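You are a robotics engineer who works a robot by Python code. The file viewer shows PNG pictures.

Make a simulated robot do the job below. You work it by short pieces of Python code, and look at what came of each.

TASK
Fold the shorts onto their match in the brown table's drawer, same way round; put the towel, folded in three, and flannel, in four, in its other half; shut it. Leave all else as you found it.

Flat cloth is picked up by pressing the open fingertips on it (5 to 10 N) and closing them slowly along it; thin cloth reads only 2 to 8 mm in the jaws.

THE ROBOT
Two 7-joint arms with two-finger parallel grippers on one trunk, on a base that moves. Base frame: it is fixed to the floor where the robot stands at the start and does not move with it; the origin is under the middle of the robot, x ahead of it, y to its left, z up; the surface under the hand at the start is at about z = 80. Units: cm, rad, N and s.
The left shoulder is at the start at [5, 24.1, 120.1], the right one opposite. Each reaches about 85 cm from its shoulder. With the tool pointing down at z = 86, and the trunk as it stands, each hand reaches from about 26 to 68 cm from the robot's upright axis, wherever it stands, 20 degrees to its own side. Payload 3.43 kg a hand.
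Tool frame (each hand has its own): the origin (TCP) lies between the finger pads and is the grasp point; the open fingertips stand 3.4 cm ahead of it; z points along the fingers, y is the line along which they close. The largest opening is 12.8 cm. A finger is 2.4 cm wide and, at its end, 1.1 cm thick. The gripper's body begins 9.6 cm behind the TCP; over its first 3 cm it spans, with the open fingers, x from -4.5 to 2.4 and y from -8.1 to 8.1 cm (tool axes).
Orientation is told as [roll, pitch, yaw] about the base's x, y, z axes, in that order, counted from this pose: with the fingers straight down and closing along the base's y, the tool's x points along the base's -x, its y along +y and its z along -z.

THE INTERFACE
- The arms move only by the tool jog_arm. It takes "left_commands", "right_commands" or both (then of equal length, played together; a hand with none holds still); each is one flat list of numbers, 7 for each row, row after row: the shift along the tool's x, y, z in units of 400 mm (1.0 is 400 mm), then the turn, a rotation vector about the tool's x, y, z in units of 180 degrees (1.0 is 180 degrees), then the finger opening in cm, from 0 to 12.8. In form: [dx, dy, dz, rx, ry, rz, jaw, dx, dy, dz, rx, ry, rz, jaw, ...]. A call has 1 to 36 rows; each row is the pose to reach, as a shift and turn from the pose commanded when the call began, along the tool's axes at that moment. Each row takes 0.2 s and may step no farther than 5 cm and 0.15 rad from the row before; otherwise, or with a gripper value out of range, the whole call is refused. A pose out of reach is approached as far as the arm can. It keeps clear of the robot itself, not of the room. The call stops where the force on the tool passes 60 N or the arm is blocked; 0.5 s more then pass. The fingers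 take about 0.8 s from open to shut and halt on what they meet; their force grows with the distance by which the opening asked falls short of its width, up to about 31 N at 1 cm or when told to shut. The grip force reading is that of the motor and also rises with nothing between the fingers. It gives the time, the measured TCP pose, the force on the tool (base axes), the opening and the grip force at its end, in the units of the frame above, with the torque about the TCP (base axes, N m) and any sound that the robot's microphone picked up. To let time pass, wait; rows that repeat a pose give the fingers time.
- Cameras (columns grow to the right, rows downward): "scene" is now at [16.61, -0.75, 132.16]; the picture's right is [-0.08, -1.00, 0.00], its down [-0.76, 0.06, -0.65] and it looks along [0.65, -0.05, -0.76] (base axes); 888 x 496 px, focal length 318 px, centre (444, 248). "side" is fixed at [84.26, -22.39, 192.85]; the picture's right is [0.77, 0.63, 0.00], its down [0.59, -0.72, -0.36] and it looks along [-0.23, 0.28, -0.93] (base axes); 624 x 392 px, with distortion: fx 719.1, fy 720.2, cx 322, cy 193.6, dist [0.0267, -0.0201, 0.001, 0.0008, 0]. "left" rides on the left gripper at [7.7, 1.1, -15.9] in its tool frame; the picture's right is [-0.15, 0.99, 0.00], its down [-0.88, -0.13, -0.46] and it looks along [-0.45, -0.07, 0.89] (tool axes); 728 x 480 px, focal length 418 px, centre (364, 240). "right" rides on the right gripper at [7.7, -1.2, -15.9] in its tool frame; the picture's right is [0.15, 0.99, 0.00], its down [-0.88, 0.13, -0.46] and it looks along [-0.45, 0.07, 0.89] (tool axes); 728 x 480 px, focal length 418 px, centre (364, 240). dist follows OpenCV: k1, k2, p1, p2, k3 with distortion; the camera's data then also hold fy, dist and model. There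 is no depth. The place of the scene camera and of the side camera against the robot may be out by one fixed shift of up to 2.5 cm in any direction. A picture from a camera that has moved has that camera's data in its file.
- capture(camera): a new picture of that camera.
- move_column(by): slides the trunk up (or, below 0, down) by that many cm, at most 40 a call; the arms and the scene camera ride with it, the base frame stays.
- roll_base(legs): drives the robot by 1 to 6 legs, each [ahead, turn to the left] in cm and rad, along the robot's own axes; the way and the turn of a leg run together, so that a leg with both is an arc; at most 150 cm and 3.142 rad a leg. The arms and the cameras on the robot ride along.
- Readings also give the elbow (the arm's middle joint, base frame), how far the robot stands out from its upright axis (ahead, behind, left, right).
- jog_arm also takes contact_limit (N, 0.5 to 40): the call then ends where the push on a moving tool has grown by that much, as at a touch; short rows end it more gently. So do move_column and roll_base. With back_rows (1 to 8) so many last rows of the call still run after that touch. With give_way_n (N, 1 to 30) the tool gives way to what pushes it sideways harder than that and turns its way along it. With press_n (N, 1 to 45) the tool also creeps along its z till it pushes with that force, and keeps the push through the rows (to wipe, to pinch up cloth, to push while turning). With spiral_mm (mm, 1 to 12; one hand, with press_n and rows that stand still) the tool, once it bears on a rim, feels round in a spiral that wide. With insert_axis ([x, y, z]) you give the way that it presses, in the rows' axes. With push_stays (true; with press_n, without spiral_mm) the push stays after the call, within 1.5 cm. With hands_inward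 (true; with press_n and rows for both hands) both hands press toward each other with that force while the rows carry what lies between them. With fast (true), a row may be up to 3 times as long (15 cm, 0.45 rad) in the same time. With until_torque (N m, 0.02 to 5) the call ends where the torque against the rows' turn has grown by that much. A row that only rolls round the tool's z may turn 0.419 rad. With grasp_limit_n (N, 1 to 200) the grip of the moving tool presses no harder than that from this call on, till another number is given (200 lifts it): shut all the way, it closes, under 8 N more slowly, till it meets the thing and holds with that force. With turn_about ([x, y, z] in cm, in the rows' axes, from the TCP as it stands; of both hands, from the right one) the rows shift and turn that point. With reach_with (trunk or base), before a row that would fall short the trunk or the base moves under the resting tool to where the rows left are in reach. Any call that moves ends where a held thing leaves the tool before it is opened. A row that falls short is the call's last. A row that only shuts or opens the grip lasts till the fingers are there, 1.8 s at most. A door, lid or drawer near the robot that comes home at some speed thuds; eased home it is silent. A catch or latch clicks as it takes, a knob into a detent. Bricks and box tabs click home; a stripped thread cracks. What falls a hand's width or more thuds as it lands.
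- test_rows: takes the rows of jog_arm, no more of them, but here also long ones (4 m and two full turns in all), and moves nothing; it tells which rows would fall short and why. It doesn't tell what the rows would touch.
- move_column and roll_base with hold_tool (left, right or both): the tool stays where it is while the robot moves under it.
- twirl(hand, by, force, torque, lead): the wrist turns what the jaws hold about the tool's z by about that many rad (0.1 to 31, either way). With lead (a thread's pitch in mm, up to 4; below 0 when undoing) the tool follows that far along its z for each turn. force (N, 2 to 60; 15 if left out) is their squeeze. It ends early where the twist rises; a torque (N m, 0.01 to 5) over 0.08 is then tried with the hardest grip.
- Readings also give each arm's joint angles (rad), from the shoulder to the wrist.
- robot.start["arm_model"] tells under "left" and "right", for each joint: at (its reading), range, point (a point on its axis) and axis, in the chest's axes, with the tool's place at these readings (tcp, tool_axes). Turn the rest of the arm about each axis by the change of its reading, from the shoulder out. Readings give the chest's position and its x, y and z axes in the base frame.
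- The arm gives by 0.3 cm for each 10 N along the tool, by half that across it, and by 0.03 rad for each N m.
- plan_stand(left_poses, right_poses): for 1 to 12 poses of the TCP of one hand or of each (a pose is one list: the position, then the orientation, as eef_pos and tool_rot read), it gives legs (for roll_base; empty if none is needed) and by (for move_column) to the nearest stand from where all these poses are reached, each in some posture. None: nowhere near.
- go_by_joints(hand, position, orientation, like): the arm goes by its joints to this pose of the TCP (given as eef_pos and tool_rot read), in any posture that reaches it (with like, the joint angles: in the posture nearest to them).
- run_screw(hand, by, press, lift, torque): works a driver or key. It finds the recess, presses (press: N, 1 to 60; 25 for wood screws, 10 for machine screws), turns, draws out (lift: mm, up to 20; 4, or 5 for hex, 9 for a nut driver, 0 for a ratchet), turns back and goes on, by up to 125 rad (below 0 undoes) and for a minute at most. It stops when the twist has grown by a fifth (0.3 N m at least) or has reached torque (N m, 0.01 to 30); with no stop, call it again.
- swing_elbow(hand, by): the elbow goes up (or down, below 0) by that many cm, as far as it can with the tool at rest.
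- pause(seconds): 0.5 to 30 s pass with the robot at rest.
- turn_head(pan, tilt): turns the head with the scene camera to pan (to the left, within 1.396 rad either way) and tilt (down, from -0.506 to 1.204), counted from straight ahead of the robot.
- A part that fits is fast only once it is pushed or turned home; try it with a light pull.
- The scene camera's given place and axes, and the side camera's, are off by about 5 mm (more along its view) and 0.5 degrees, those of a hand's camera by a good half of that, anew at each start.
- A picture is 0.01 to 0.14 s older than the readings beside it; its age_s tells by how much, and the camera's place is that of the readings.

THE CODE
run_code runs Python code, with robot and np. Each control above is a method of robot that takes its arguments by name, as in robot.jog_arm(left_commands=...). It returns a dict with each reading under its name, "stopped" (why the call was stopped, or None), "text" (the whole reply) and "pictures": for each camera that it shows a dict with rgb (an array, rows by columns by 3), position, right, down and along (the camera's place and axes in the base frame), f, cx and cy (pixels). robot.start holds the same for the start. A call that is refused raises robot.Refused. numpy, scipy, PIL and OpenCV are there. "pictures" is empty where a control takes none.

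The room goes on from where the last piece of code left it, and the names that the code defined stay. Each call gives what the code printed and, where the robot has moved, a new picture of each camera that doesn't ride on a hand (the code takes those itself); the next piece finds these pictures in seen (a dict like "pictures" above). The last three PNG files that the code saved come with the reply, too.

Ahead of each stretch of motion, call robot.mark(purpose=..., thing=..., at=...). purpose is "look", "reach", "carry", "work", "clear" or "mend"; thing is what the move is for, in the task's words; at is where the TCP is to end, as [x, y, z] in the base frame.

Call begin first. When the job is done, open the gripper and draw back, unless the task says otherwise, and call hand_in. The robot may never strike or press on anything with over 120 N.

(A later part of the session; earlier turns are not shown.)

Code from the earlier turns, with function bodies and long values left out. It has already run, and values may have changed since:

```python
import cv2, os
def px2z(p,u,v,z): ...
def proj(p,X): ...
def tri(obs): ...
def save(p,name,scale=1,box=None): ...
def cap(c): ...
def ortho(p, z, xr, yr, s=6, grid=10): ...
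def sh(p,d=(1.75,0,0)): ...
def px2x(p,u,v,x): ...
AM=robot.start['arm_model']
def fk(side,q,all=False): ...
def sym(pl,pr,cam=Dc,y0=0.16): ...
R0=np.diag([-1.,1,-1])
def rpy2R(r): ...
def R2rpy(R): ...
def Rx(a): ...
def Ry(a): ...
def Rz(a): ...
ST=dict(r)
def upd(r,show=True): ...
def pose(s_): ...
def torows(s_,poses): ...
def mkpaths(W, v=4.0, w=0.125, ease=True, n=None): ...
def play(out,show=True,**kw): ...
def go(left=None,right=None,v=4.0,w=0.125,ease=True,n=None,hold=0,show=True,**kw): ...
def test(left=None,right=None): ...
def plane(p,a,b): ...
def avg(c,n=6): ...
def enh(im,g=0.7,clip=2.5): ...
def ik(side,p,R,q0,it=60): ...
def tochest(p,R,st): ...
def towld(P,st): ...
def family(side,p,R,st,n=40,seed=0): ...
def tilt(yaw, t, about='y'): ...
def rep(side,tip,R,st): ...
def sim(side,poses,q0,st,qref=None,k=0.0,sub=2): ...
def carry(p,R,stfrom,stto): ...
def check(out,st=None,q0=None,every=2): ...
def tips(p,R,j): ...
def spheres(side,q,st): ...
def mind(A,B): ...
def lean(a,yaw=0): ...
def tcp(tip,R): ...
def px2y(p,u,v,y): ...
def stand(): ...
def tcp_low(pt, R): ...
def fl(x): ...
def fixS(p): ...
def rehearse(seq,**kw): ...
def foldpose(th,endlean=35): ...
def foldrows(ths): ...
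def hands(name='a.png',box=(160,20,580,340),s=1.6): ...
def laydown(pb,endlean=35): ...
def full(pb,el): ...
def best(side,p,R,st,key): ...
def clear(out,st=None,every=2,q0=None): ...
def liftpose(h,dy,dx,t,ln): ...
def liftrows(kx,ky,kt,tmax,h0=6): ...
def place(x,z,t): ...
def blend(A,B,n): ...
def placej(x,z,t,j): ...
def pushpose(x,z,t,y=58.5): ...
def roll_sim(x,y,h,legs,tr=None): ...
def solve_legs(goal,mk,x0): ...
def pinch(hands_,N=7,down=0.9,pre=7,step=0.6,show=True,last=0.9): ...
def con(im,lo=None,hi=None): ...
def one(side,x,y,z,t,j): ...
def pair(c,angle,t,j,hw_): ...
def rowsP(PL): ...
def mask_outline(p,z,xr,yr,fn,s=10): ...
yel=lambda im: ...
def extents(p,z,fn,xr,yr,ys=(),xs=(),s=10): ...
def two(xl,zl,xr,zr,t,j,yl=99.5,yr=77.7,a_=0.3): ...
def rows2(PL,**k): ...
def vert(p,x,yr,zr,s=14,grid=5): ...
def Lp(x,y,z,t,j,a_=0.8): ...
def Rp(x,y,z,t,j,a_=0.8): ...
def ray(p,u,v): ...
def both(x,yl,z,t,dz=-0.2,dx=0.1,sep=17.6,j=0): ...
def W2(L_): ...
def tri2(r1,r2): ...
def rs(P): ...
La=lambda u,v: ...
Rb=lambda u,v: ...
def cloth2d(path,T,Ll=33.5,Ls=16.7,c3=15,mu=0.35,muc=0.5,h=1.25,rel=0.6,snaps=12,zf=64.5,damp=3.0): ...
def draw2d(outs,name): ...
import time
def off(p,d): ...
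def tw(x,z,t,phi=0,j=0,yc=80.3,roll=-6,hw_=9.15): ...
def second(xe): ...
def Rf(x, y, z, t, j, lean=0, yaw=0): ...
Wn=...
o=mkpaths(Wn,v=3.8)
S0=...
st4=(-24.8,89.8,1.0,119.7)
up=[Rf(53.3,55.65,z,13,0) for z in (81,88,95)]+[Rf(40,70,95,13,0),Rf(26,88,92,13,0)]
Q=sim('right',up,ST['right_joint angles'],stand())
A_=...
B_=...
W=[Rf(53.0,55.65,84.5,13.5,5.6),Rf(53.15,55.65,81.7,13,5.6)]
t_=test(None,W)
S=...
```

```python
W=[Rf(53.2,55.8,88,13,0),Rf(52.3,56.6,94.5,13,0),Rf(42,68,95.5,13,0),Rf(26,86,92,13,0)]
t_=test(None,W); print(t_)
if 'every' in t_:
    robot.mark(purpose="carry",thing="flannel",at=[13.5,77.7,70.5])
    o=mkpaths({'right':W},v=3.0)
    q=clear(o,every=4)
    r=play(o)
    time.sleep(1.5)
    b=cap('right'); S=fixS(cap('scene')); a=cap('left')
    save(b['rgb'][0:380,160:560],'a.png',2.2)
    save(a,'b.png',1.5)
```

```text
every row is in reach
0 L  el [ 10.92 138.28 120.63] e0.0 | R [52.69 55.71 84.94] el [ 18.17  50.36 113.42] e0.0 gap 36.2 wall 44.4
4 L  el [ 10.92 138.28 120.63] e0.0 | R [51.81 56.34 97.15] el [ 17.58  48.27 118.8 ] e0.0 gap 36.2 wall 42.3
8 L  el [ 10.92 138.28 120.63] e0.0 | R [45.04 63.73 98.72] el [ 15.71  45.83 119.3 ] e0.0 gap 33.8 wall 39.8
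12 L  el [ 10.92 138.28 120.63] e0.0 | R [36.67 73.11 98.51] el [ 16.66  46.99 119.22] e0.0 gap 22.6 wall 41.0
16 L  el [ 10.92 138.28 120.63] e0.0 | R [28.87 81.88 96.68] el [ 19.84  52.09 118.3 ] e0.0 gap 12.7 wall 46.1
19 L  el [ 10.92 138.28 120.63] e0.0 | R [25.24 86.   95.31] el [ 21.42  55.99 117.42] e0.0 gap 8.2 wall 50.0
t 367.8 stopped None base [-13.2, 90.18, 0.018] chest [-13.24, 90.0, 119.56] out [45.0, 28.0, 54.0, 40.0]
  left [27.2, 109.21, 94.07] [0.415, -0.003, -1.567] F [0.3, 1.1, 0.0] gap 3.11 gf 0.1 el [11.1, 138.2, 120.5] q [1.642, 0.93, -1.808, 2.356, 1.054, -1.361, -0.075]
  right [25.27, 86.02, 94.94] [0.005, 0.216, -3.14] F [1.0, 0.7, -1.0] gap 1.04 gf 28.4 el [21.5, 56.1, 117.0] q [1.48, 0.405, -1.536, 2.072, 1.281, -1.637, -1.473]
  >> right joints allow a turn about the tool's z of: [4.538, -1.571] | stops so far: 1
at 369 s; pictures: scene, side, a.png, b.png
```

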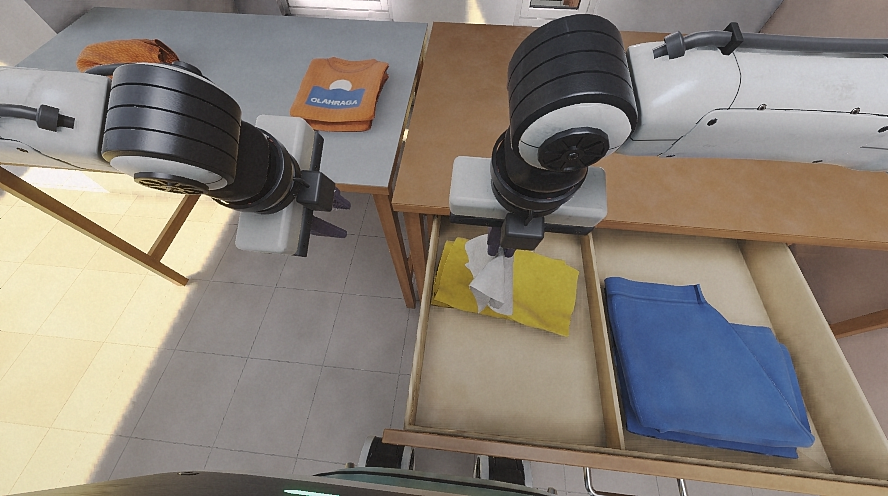

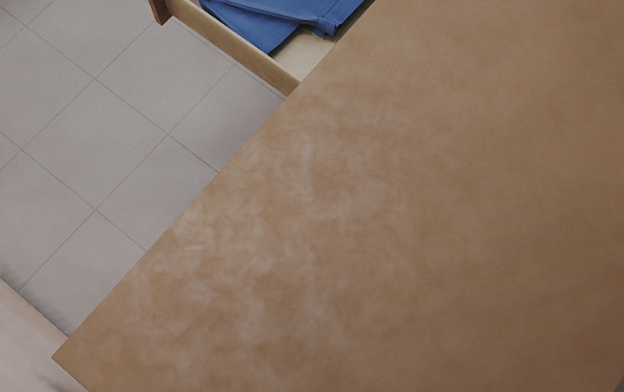

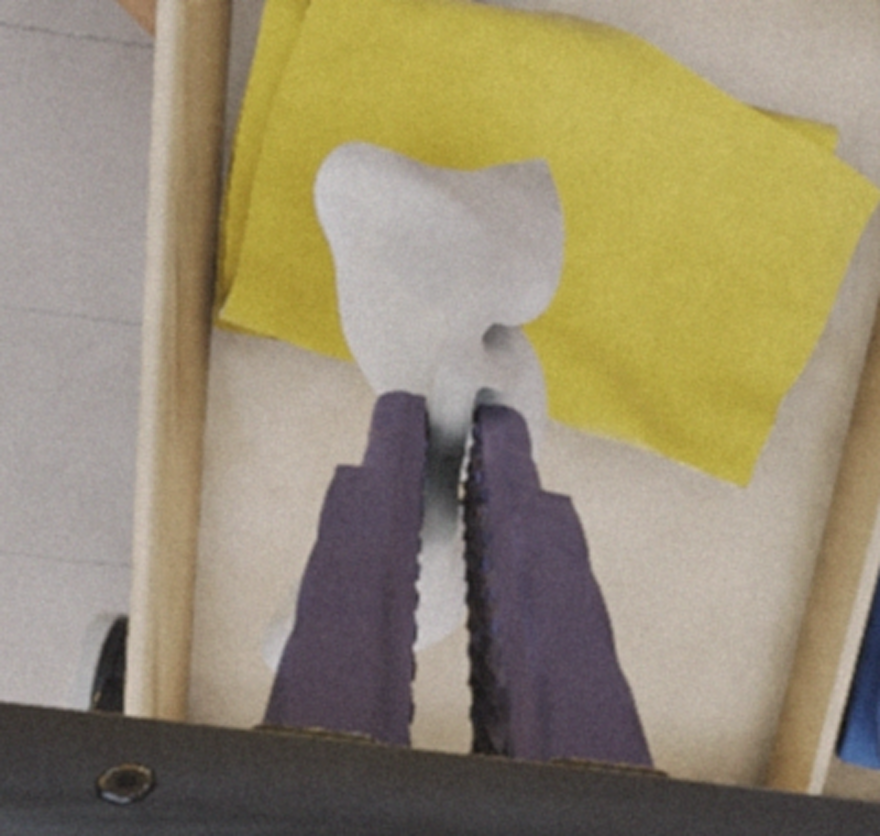

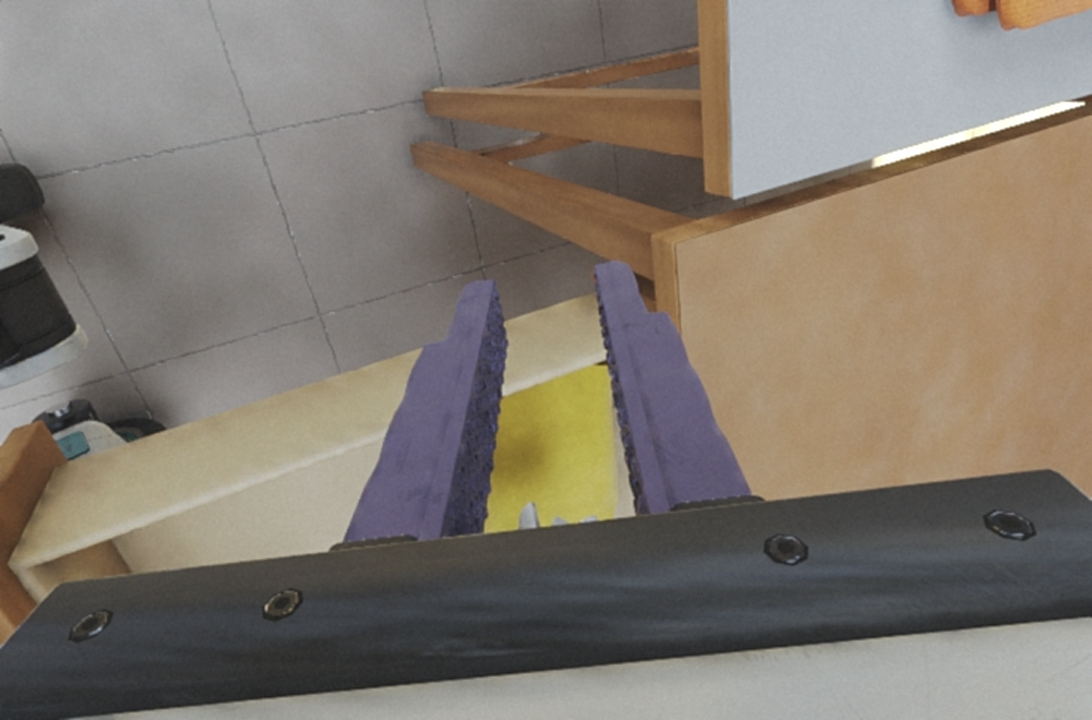

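```python
S=fixS(avg('scene',8)); b=avg('right',6)
save(S['rgb'][215:330,440:545],'a.png',9)
save(con(b['rgb'][50:330,260:440]),'b.png',4)
```

```text
at 372 s; pictures: a.png, b.png
```

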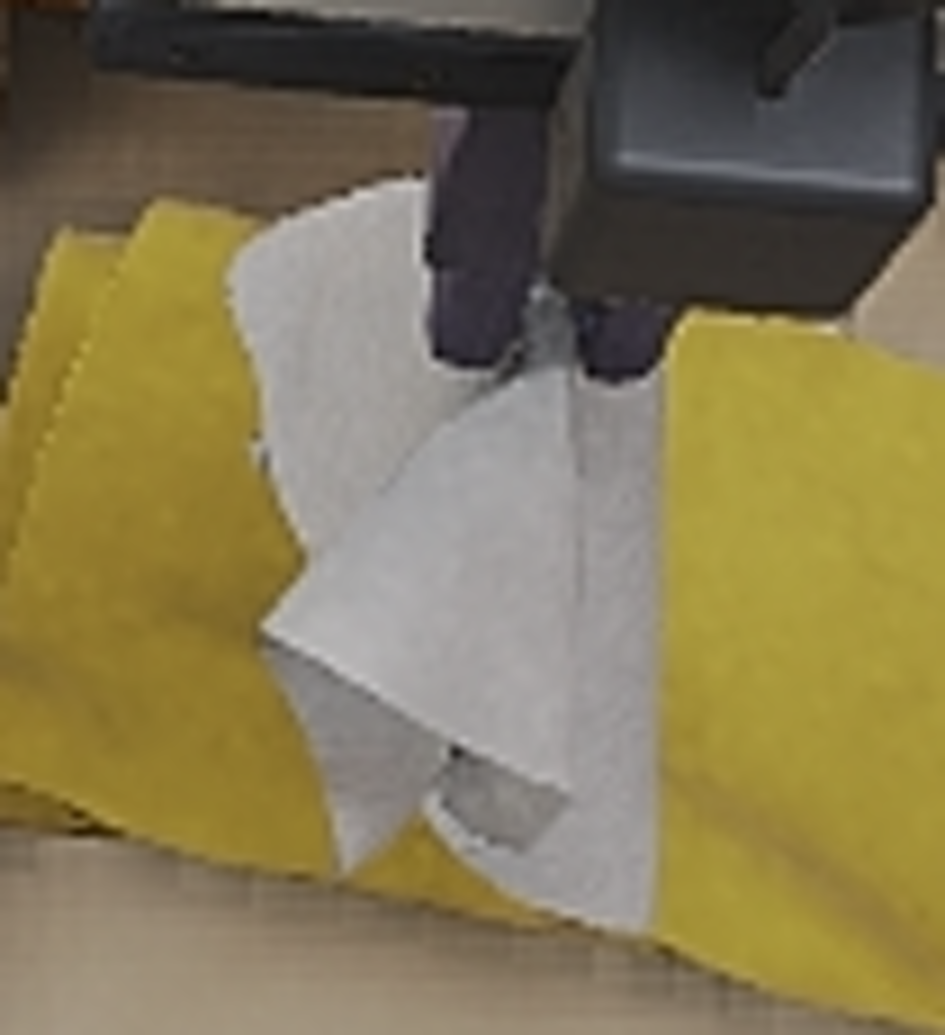

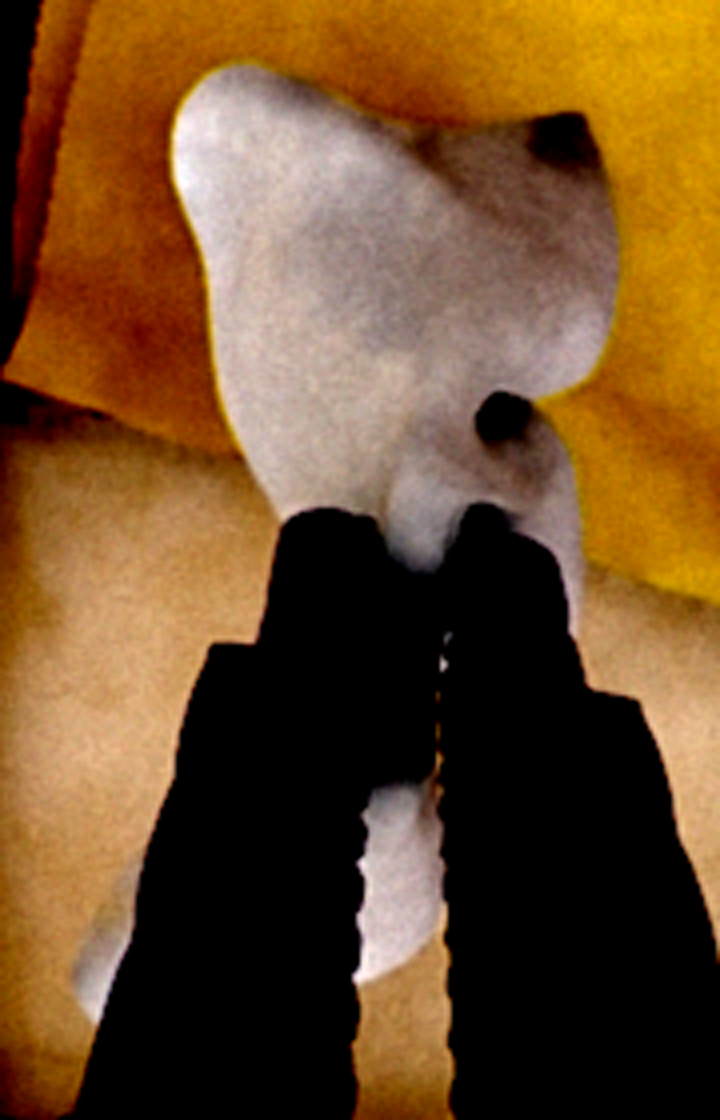

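```python
S_=S
print('near end',tri2(ray(b,278.8,296.3),ray(S,469.4,285.6)))
r=upd(robot.roll_base(legs=[[-11.7,0]]),True)
W=[Rf(14.3,89.8,86,13,0,0),Rf(14.3,90.6,80.6,13,0,4),Rf(14.3,86.5,75.3,13,0,13),Rf(14.3,81,70.2,13,0,21),Rf(14.3,76.6,67.1,13,0,25)]
t_=test(None,W); print(t_)
o=mkpaths({'right':W},v=2.0); q=clear(o,every=3)
```

```text
near end (array([20.36, 89.72, 91.16]), np.float64(0.1387959363750435))
t 373.3 stopped None base [-24.94, 89.77, 0.011] chest [-24.93, 89.82, 119.56] out [45.0, 28.0, 54.0, 40.0]
  left [15.53, 109.0, 94.08] [0.417, -0.005, -1.567] F [1.2, -0.4, 0.0] gap 3.11 gf 0.1 el [-0.6, 138.0, 120.5] q [1.642, 0.93, -1.808, 2.356, 1.054, -1.361, -0.075]
  right [13.61, 85.79, 94.99] [0.005, 0.218, -3.142] F [0.4, 0.0, -1.4] gap 1.04 gf 28.8 el [9.8, 55.9, 117.0] q [1.48, 0.405, -1.536, 2.072, 1.281, -1.637, -1.475]
  >> stops so far: 1
every row is in reach
0 L  el [ -0.38 137.9  120.52] e0.0 | R [13.6  86.42 94.43] el [  9.85  56.52 116.68] e0.0 gap 7.3 wall 50.5
3 L  el [ -0.38 137.9  120.52] e0.0 | R [13.54 89.67 89.86] el [ 10.33  59.72 114.18] e0.0 gap 5.1 wall 53.7
6 L  el [ -0.38 137.9  120.52] e0.0 | R [13.54 90.37 84.16] el [  9.4   59.05 110.87] e0.0 gap 7.4 wall 53.0
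9 L  el [ -0.38 137.9  120.52] e0.0 | R [13.54 87.03 79.67] el [  6.63  53.33 108.64] e0.0 gap 13.3 wall 47.3
12 L  el [ -0.38 137.9  120.52] e0.0 | R [13.54 82.73 75.68] el [  2.91  48.07 107.62] e0.0 gap 19.3 wall 42.1
15 L  el [ -0.38 137.9  120.52] e0.0 | R [13.54 78.21 72.11] el [ -0.51  44.44 107.58] e0.0 gap 25.3 wall 38.4
18 L  el [ -0.38 137.9  120.52] e0.0 | R [13.54 75.2  70.1 ] el [ -2.06  42.94 107.97] e0.0 gap 29.2 wall 36.9
at 373 s; pictures: scene, side
```

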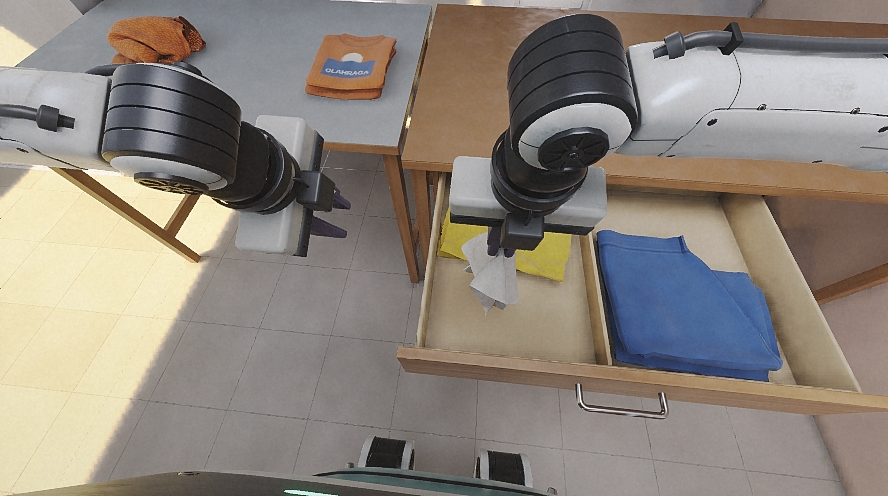

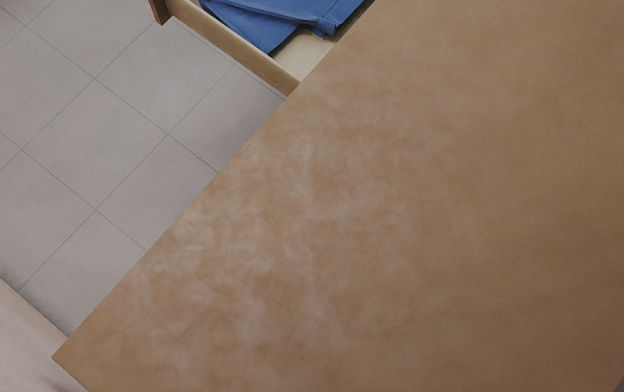

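```python
r=play(o)
time.sleep(0.5)
b=avg('right',3); S=fixS(avg('scene',3)); a=avg('left',2)
save(b['rgb'][0:420,60:660],'a.png',1.8)
save(np.hstack([ortho(p_,66.0,(0,30),(62,100),14,5) for p_ in (S,b)]),'b.png')
```

```text
t 381.5 stopped None base [-24.99, 89.77, 0.011] chest [-24.95, 89.82, 119.56] out [45.0, 28.0, 54.0, 54.0]
  left [15.51, 109.0, 94.06] [0.415, -0.005, -1.569] F [1.5, -0.1, -0.3] gap 3.11 gf 0.0 el [-0.6, 138.0, 120.5] q [1.642, 0.93, -1.808, 2.356, 1.052, -1.361, -0.075]
  right [13.49, 75.21, 70.13] [-0.447, 0.204, 3.047] F [-0.1, 2.5, 2.0] gap 0.3 gf 5.3 el [-2.1, 42.9, 107.9] q [1.002, 0.904, -1.866, 1.852, 0.817, -0.529, -1.798]
  >> right joints allow a turn about the tool's z of: [6.109, -2.269] | stops so far: 1
at 382 s; pictures: scene, side, a.png, b.png
```

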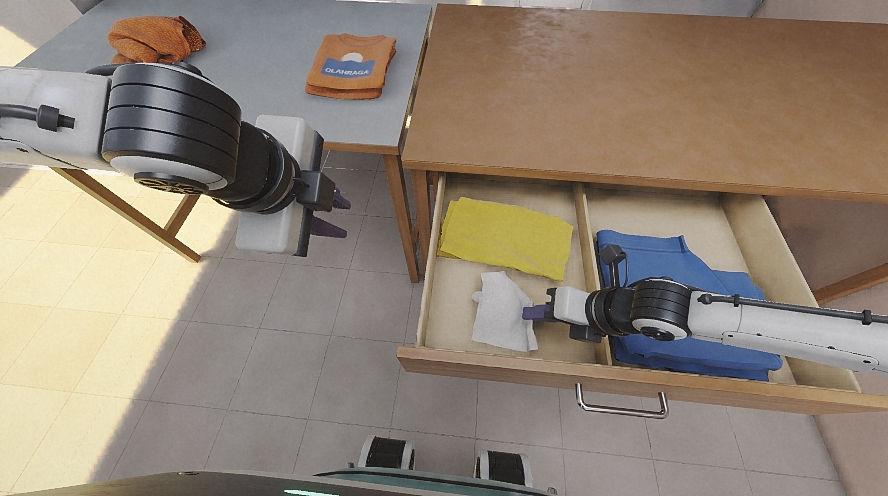

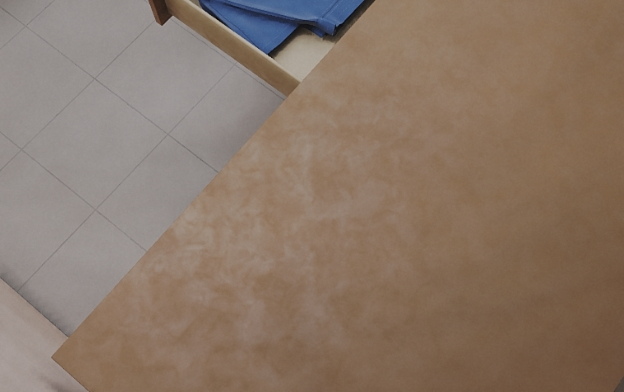

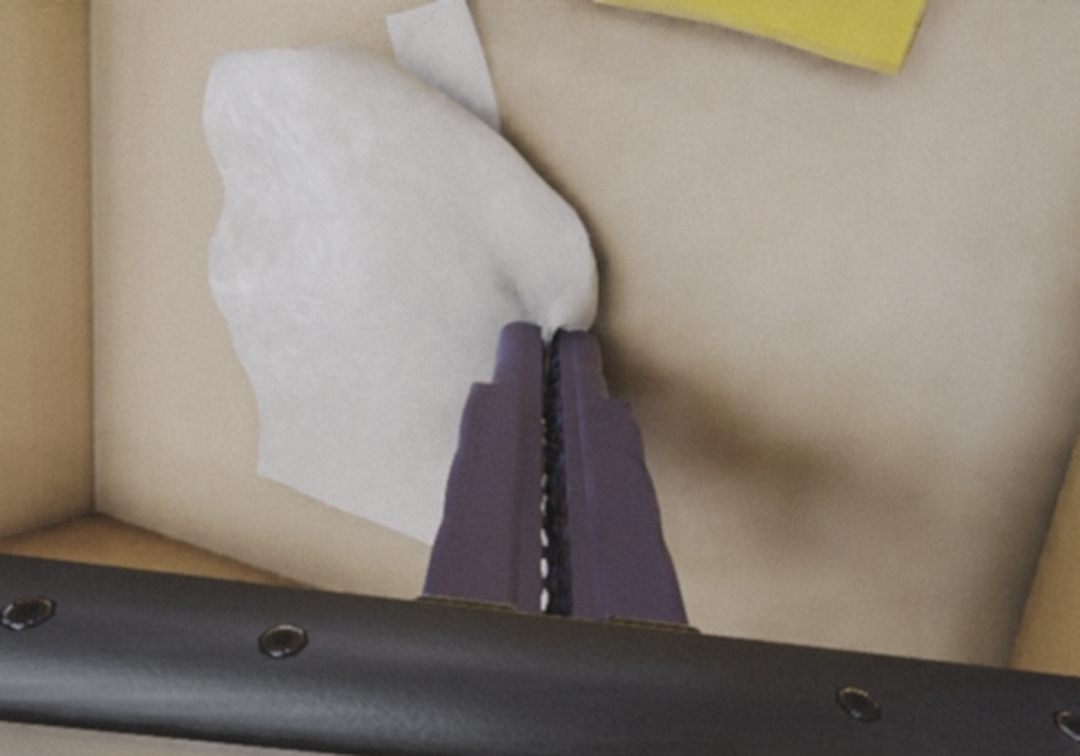

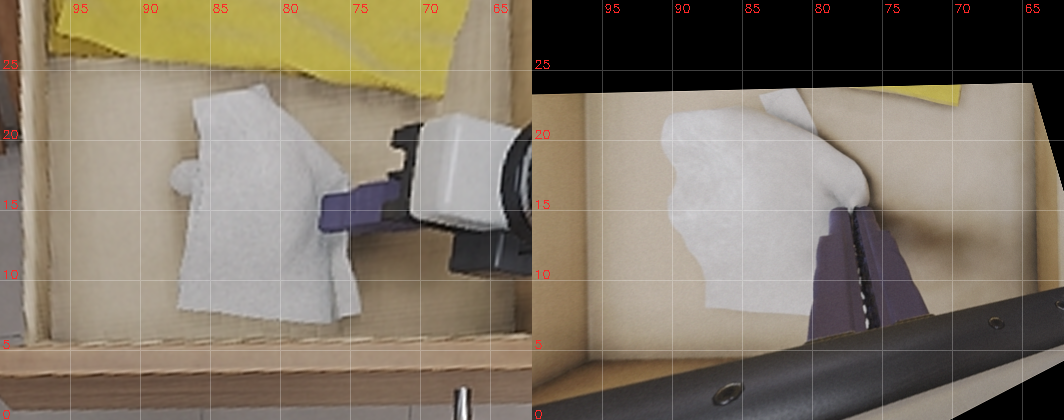

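```python
S=fixS(avg('scene',10)); b=avg('right',8)
def grey(im,lo,hi):
    g=im.astype(float); m=(g[...,2]>0.9*g[...,0]); out=im.copy(); L_=np.clip((g.mean(2)-lo)/(hi-lo)*255,0,255).astype(np.uint8); out[m]=L_[m][:,None]; return out
c=S['rgb'][260:365,460:560]; g=c.astype(float); m=g[...,2]>0.93*g[...,0]; print(np.percentile(g.mean(2)[m],[5,30,50,70,99]))
save(grey(cv2.resize(c,None,fx=9,fy=9,interpolation=cv2.INTER_CUBIC),135,195),'a.png')
c=b['rgb'][0:330,150:420]; g=c.astype(float); m=g[...,2]>0.93*g[...,0]; print(np.percentile(g.mean(2)[m],[5,30,50,70,99]))
save(grey(cv2.resize(c,None,fx=3.3,fy=3.3,interpolation=cv2.INTER_CUBIC),125,195),'b.png')
```

```text
[ 71.33 167.33 172.67 177.   189.  ]
[ 68.33 174.   187.   191.33 204.33]
at 382 s; pictures: a.png, b.png
```

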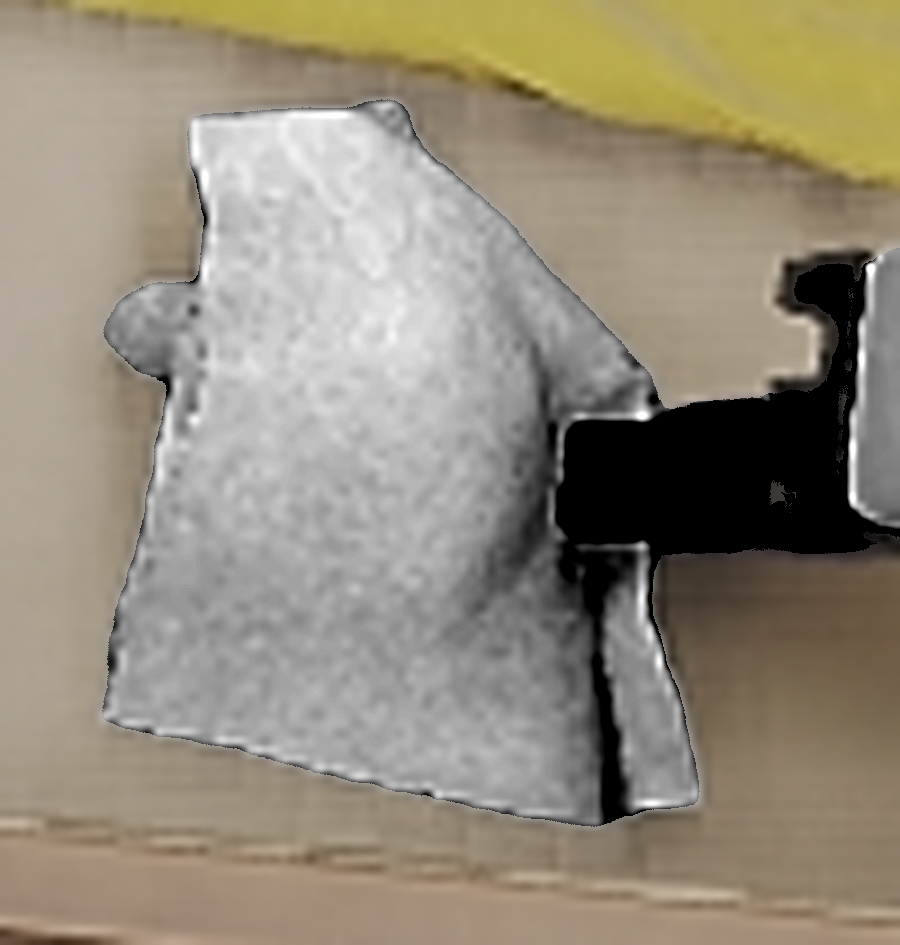

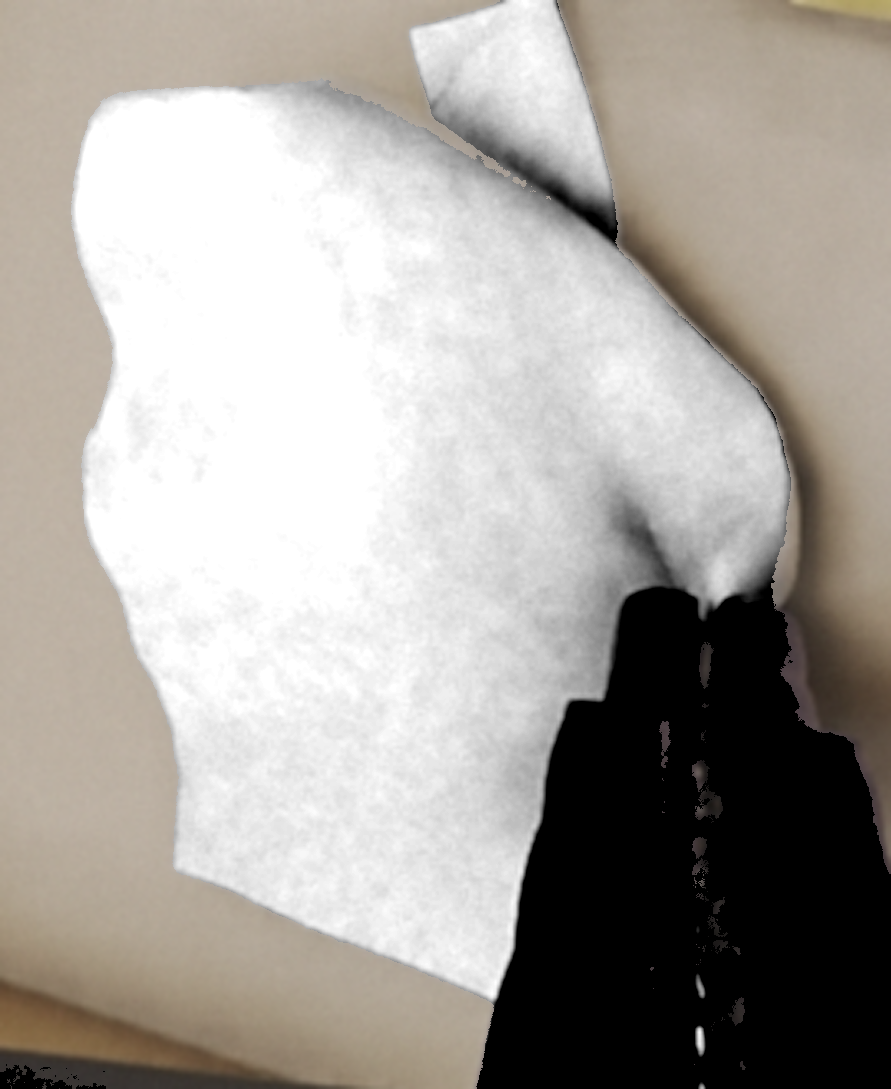

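```python
Sc=lambda u,v: ray(S,460+u/9-0.44,260+v/9-0.44); Rc2=lambda u,v: ray(b,150+u/3.3-0.35,v/3.3-0.35)
print(b['position'])
print('P1',tri2(Sc(192,118),Rc2(100,100)),tri2(Sc(192,130),Rc2(85,130)))
print('near corner',tri2(Sc(105,716),Rc2(176,866)))
for sv_ in (200,280,400,500,600):
    su={200:203,280:200,400:168,500:152,600:122}[sv_]
    best=min(((tri2(Sc(su,sv_),Rc2(u,v))) for u,v in [(74,200),(85,270),(112,340),(105,400),(85,450),(85,510),(105,560),(125,610),(145,660),(165,720),(178,780)]),key=lambda t:t[1]); print(sv_,best)
print('P5?',tri2(Sc(400,103),Rc2(550,-10)))
def Lf(x,y,z,t,j,lean=0,yaw=0):
    # closing along y, camera on the near side; t: fingers point +x; lean>0: fingers point +y
    R_=Rz(yaw)@Rx(lean)@Ry(-t)@R0; return (tcp([x,y,z],R_),R_,j)
print(Lf(0,0,0,0,0,-38)[1])
Wl=[Lf(18,100,86,10,4,-15,-50),Lf(19,92,76,0,4.5,-34,0)]
print(test(Wl)); o=mkpaths({'left':Wl},v=3.5); q=clear(o,every=3)
```

```text
[17.54 69.02 86.2 ]
P1 (array([21.12, 86.45, 69.66]), np.float64(0.047805053021725046)) (array([20.66, 86.45, 69.93]), np.float64(0.08538581447075405))
near corner (array([ 8.15, 87.34, 66.2 ]), np.float64(0.18564847789204122))
200 (array([18.76, 86.11, 70.2 ]), np.float64(0.1903187371209316))
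280 (array([16.96, 86.03, 69.82]), np.float64(0.2133328548945896))
400 (array([14.38, 86.54, 69.15]), np.float64(0.08283807819772343))
500 (array([12.53, 86.71, 67.95]), np.float64(0.07781023428862859))
600 (array([10.33, 87.03, 66.86]), np.float64(0.39621250433545363))
P5? (array([23.77, 81.15, 66.28]), np.float64(0.006823459496046889))
[[-1.    0.    0.  ]
 [ 0.    0.79 -0.62]
 [ 0.   -0.62 -0.79]]
every row is in reach
0 L [ 15.7  108.59  93.98] el [ -0.16 137.69 120.53] e0.0 | R  el [ -2.33  42.77 107.93] e0.0 gap 29.2 wall 36.8
3 L [ 16.97 105.67  92.76] el [  2.16 135.54 119.74] e0.0 | R  el [ -2.33  42.77 107.93] e0.0 gap 26.1 wall 36.8
6 L [ 17.95 102.66  90.62] el [  3.66 133.78 117.69] e0.0 | R  el [ -2.33  42.77 107.93] e0.0 gap 22.7 wall 36.8
9 L [18.49 99.68 87.9 ] el [  4.2  132.67 115.08] e0.0 | R  el [ -2.33  42.77 107.93] e0.0 gap 19.3 wall 36.8
12 L [18.86 96.72 83.79] el [  4.05 131.89 112.07] e0.0 | R  el [ -2.33  42.77 107.93] e0.0 gap 16.3 wall 36.8
15 L [19.   94.14 79.26] el [  3.58 130.88 108.91] e0.0 | R  el [ -2.33  42.77 107.93] e0.0 gap 14.5 wall 36.8
16 L [19.   93.9  78.82] el [  3.52 130.76 108.6 ] e0.0 | R  el [ -2.33  42.77 107.93] e0.0 gap 14.5 wall 36.8
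at 382 s; pictures: scene, side
```

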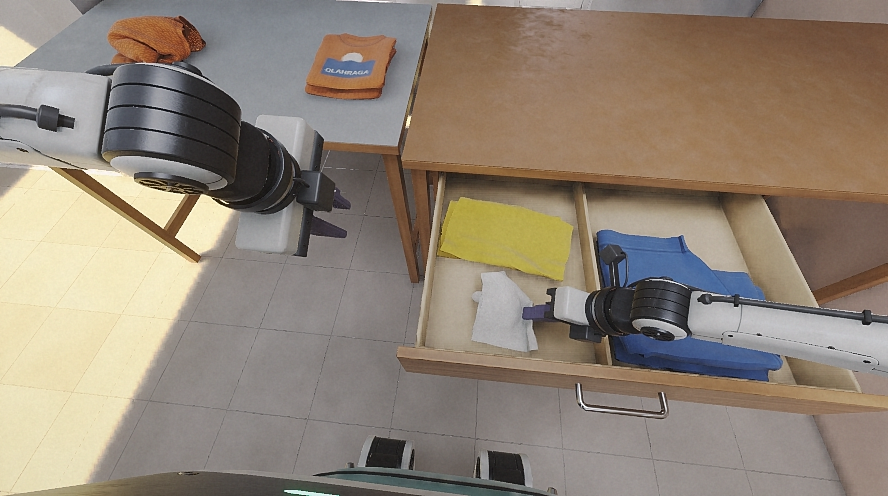

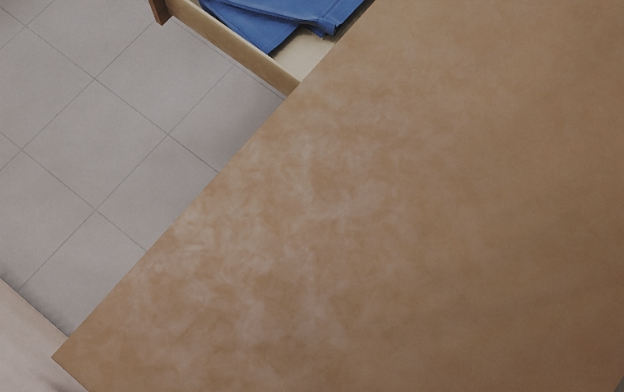

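```python
robot.mark(purpose="mend",thing="flannel",at=[19.3,86.5,72.3])
Wl=[Lf(18,100,86,10,4,-15,-50),Lf(19.2,93,77,0,4.5,-32,-5),Lf(19.4,90,72.5,0,4.5,-37,0)]
o=mkpaths({'left':Wl},v=3.5); r=play(o)
a=avg('left',6)
save(a['rgb'][40:400,160:580],'a.png',2.6)
c=a['rgb'][40:400,160:580]; g=c.astype(float); m=g[...,2]>0.93*g[...,0]; pc=np.percentile(g.mean(2)[m],[5,30,50,70,99]); print(pc)
save(grey(cv2.resize(c,None,fx=2.6,fy=2.6,interpolation=cv2.INTER_CUBIC),pc[-1]-110,pc[-1]+5),'b.png')
```

```text
t 385.5 stopped None base [-24.99, 89.77, 0.011] chest [-24.94, 89.81, 119.54] out [50.0, 28.0, 45.0, 54.0]
  left [19.41, 92.04, 75.2] [-0.642, 0.0, -0.004] F [0.6, -0.1, 0.3] gap 4.4 gf 0.0 el [3.4, 128.7, 105.9] q [1.058, 0.543, -1.656, 1.473, 1.658, -0.698, 0.698]
  right [13.5, 75.22, 70.14] [-0.445, 0.204, 3.047] F [0.1, 2.1, 1.8] gap 0.3 gf 5.6 el [-2.1, 42.9, 107.9] q [1.002, 0.902, -1.864, 1.852, 0.817, -0.531, -1.796]
  >> left joints allow a turn about the tool's z of: [3.665, -2.967] | stops so far: 1
[ 50.    63.33  84.33 124.   203.33]
at 386 s; pictures: scene, side, a.png, b.png
```

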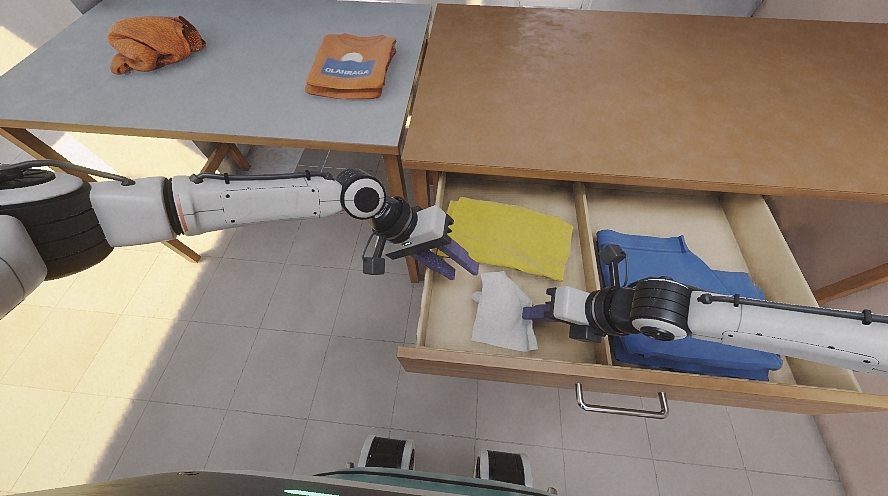

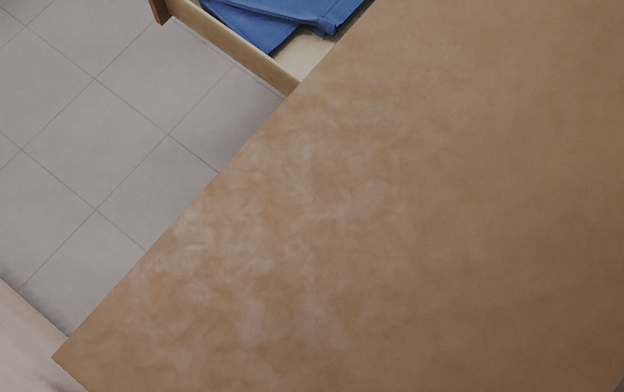

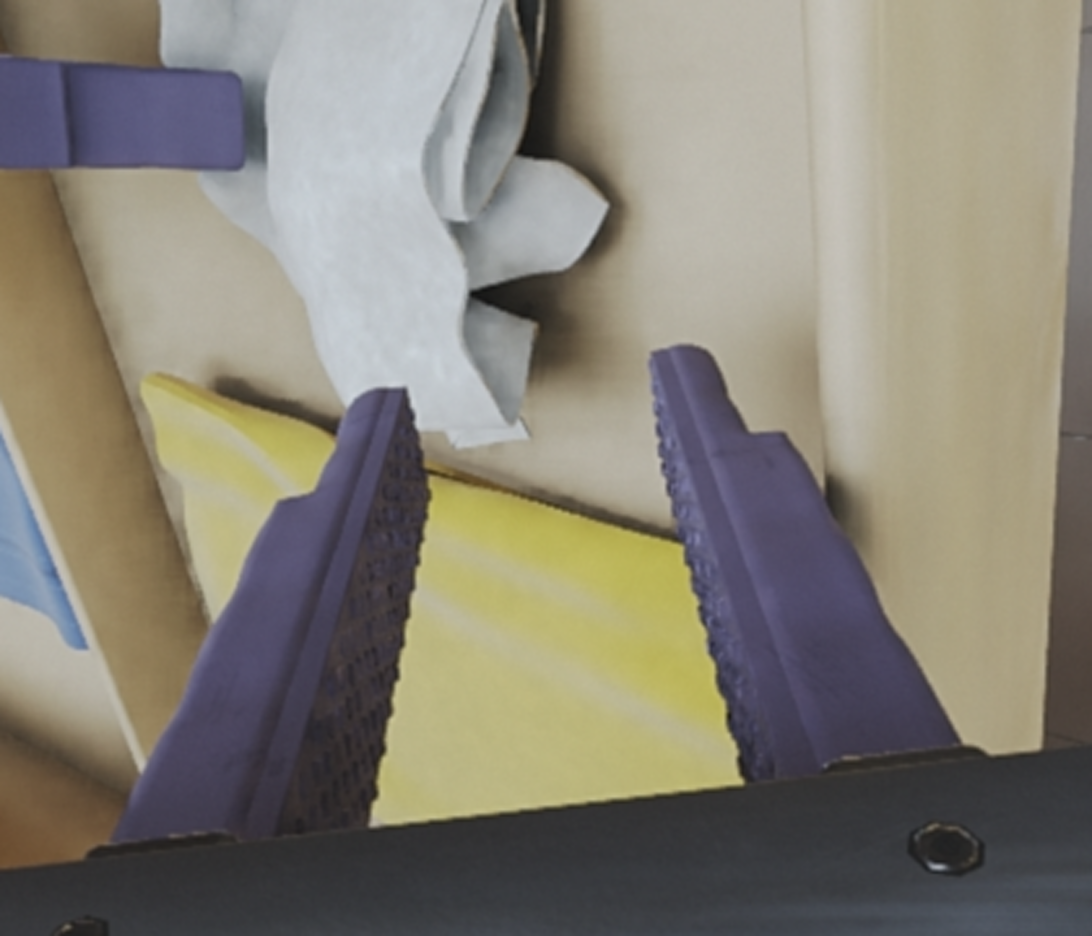

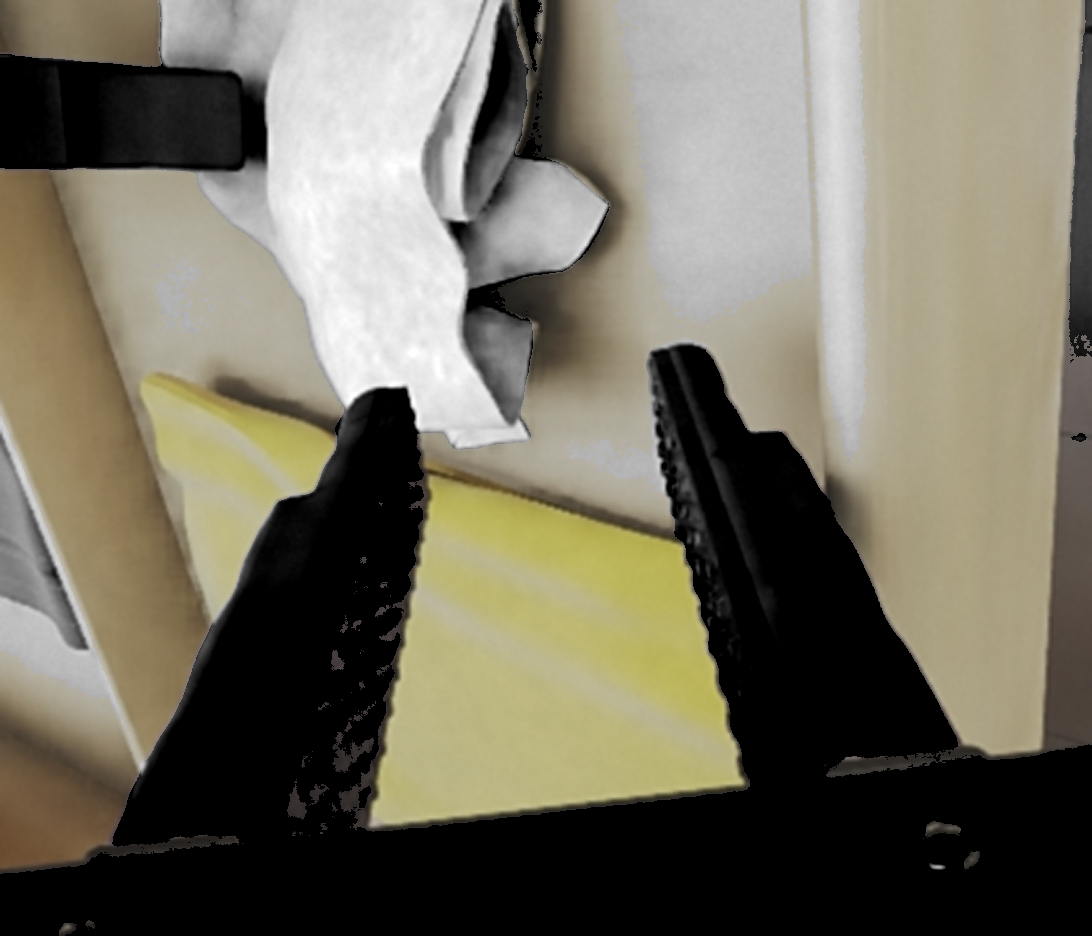

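```python
Wl=[Lf(19.1,88.6,71.0,0,4.4,-37),Lf(18.9,86.8,70.1,0,4.4,-37),Lf(18.8,85.2,69.9,0,4.4,-37),Lf(18.8,84.3,69.9,0,3.4,-37),Lf(18.8,84.1,69.9,0,2.2,-37),Lf(18.8,84.1,69.9,0,1.0,-37),Lf(18.8,84.1,69.9,0,0,-37),Lf(18.8,84.1,69.9,0,0,-37),Lf(18.8,84.1,69.9,0,0,-37)]
t_=test(Wl); print(t_); clear({'left':Wl},every=4)
if 'every' in t_:
    r=play({'left':Wl})
    a=avg('left',4); b=avg('right',3)
    save(np.hstack([a['rgb'][0:360,180:540],b['rgb'][0:360,100:460]]),'a.png',2)
```

```text
every row is in reach
0 L [19.1  90.65 73.72] el [  3.67 127.48 104.96] e0.0 | R  el [ -2.28  42.8  107.89] e0.0 gap 11.0 wall 36.8
4 L [18.8  86.15 72.62] el [  4.78 123.84 103.94] e0.0 | R  el [ -2.28  42.8  107.89] e0.0 gap 6.6 wall 36.8
8 L [18.8  86.15 72.62] el [  4.78 123.84 103.94] e0.0 | R  el [ -2.28  42.8  107.89] e0.0 gap 6.6 wall 36.8
t 387.9 stopped None base [-24.99, 89.77, 0.011] chest [-24.95, 89.82, 119.54] out [49.0, 28.0, 40.0, 54.0]
  left [18.89, 86.2, 72.63] [-0.653, 0.0, 0.002] F [1.5, -0.3, -0.1] gap 0.18 gf 19.1 el [4.4, 123.9, 103.6] q [1.007, 0.375, -1.667, 1.351, 1.585, -0.649, 0.771]
  right [13.5, 75.22, 70.14] [-0.445, 0.204, 3.047] F [0.0, 2.1, 1.8] gap 0.3 gf 5.6 el [-2.1, 42.9, 107.9] q [1.002, 0.902, -1.864, 1.852, 0.817, -0.531, -1.796]
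  >> left joints allow a turn about the tool's z of: [3.665, -2.793] | stops so far: 1
at 388 s; pictures: scene, side, a.png
```

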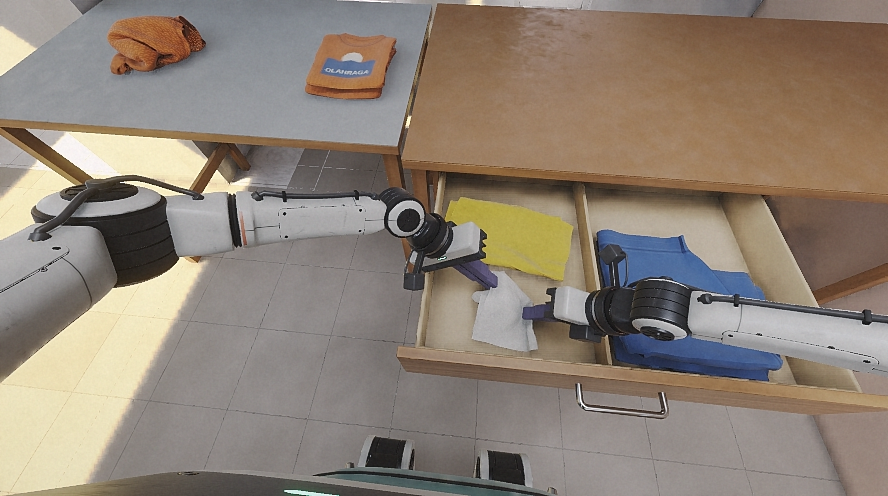

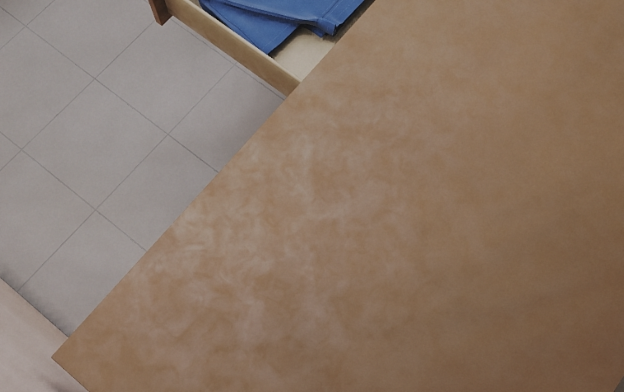

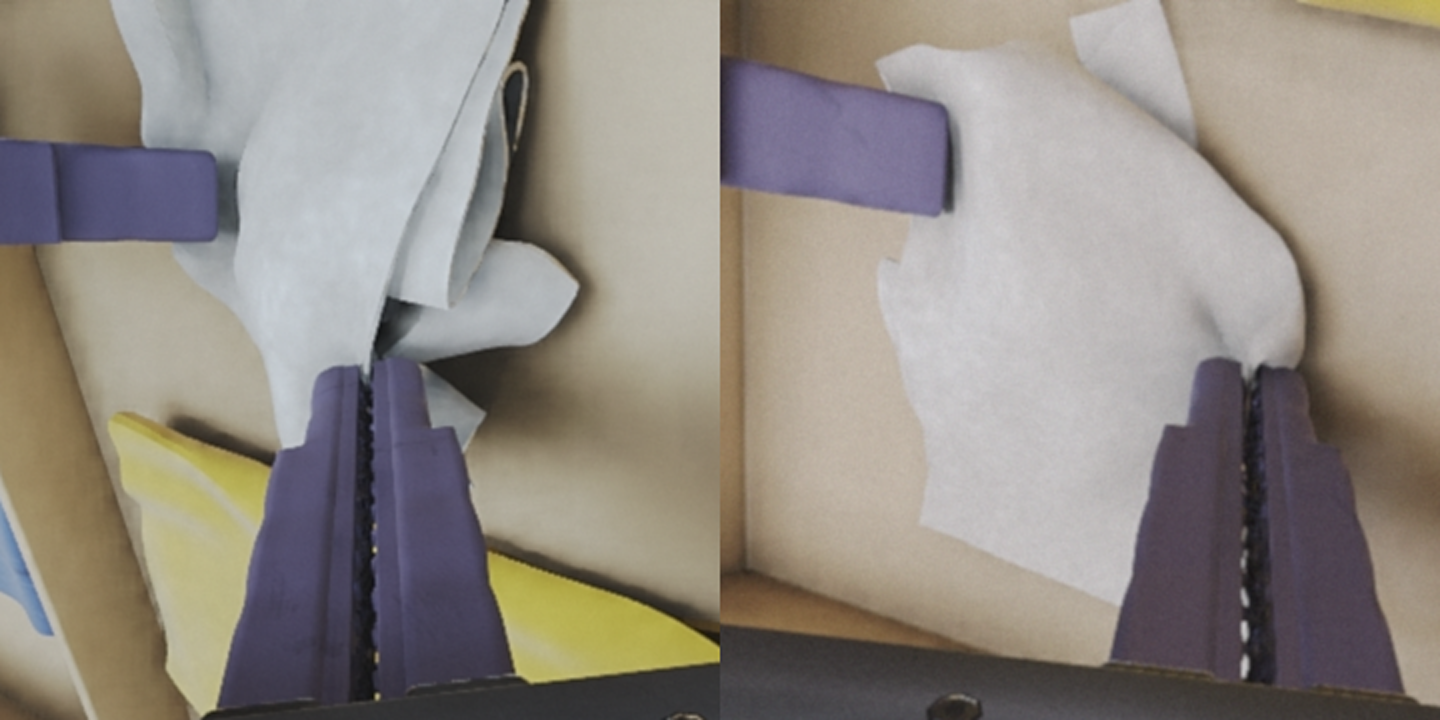

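```python
W={'left':[Lf(18.8,83.3,76,0,0,-36),Lf(18.8,80,81.5,0,0,-34),Lf(18.8,77.3,82.5,0,0,-33)],
   'right':[Rf(14.3,75.7,74,13,0,23),Rf(14.3,72.2,80.8,13,0,20),Rf(14.3,69.3,82.3,13,0,18)]}
t_=test(W['left'],W['right']); print(t_); o=mkpaths(W,v=2.4); clear(o,every=3)
if 'every' in t_:
    r=play(o); time.sleep(1.5)
    a=avg('left',2); b=avg('right',2); S=fixS(avg('scene',3))
    save(np.hstack([a['rgb'][0:400,140:540],b['rgb'][0:400,140:540]]),'a.png',1.8)
    save(S,'b.png',6,(500,220,680,380))
```

```text
every row is in reach
0 L [18.87 86.17 73.56] el [  4.75 124.24 104.15] e0.0 | R [13.51 75.2  71.16] el [ -2.21  42.62 108.4 ] e0.0 gap 6.5 wall 36.6
3 L [18.8  85.   79.74] el [  6.37 124.73 107.59] e0.0 | R [13.54 74.12 78.23] el [ -3.1   40.54 112.19] e0.0 gap 6.3 wall 34.5
6 L [18.8  81.18 84.72] el [  8.37 121.84 110.27] e0.0 | R [13.54 70.34 84.48] el [ -6.03  38.1  115.9 ] e0.0 gap 6.3 wall 32.1
8 L [18.8  79.15 85.35] el [  8.96 119.88 110.64] e0.0 | R [13.54 68.28 85.45] el [ -7.51  37.33 116.66] e0.0 gap 6.4 wall 31.3
t 390.3 stopped None base [-24.99, 89.77, 0.011] chest [-24.94, 89.83, 119.6] out [48.0, 28.0, 35.0, 59.0]
  left [18.78, 79.06, 85.36] [-0.576, -0.005, 0.002] F [1.4, 0.8, 0.3] gap 0.18 gf 19.1 el [8.9, 119.8, 110.9] q [1.29, 0.236, -1.67, 1.515, 1.492, -0.843, 1.215]
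  right [13.47, 68.26, 85.4] [-0.328, 0.218, 3.067] F [0.4, 2.1, 0.5] gap 0.3 gf 5.5 el [-7.7, 37.2, 116.6] q [1.347, 1.244, -1.792, 2.222, 1.182, -0.887, -2.025]
  >> left joints allow a turn about the tool's z of: [4.189, -1.745] | right joints allow a turn about the tool's z of: [5.061, -1.047] | stops so far: 1
at 391 s; pictures: scene, side, a.png, b.png
```

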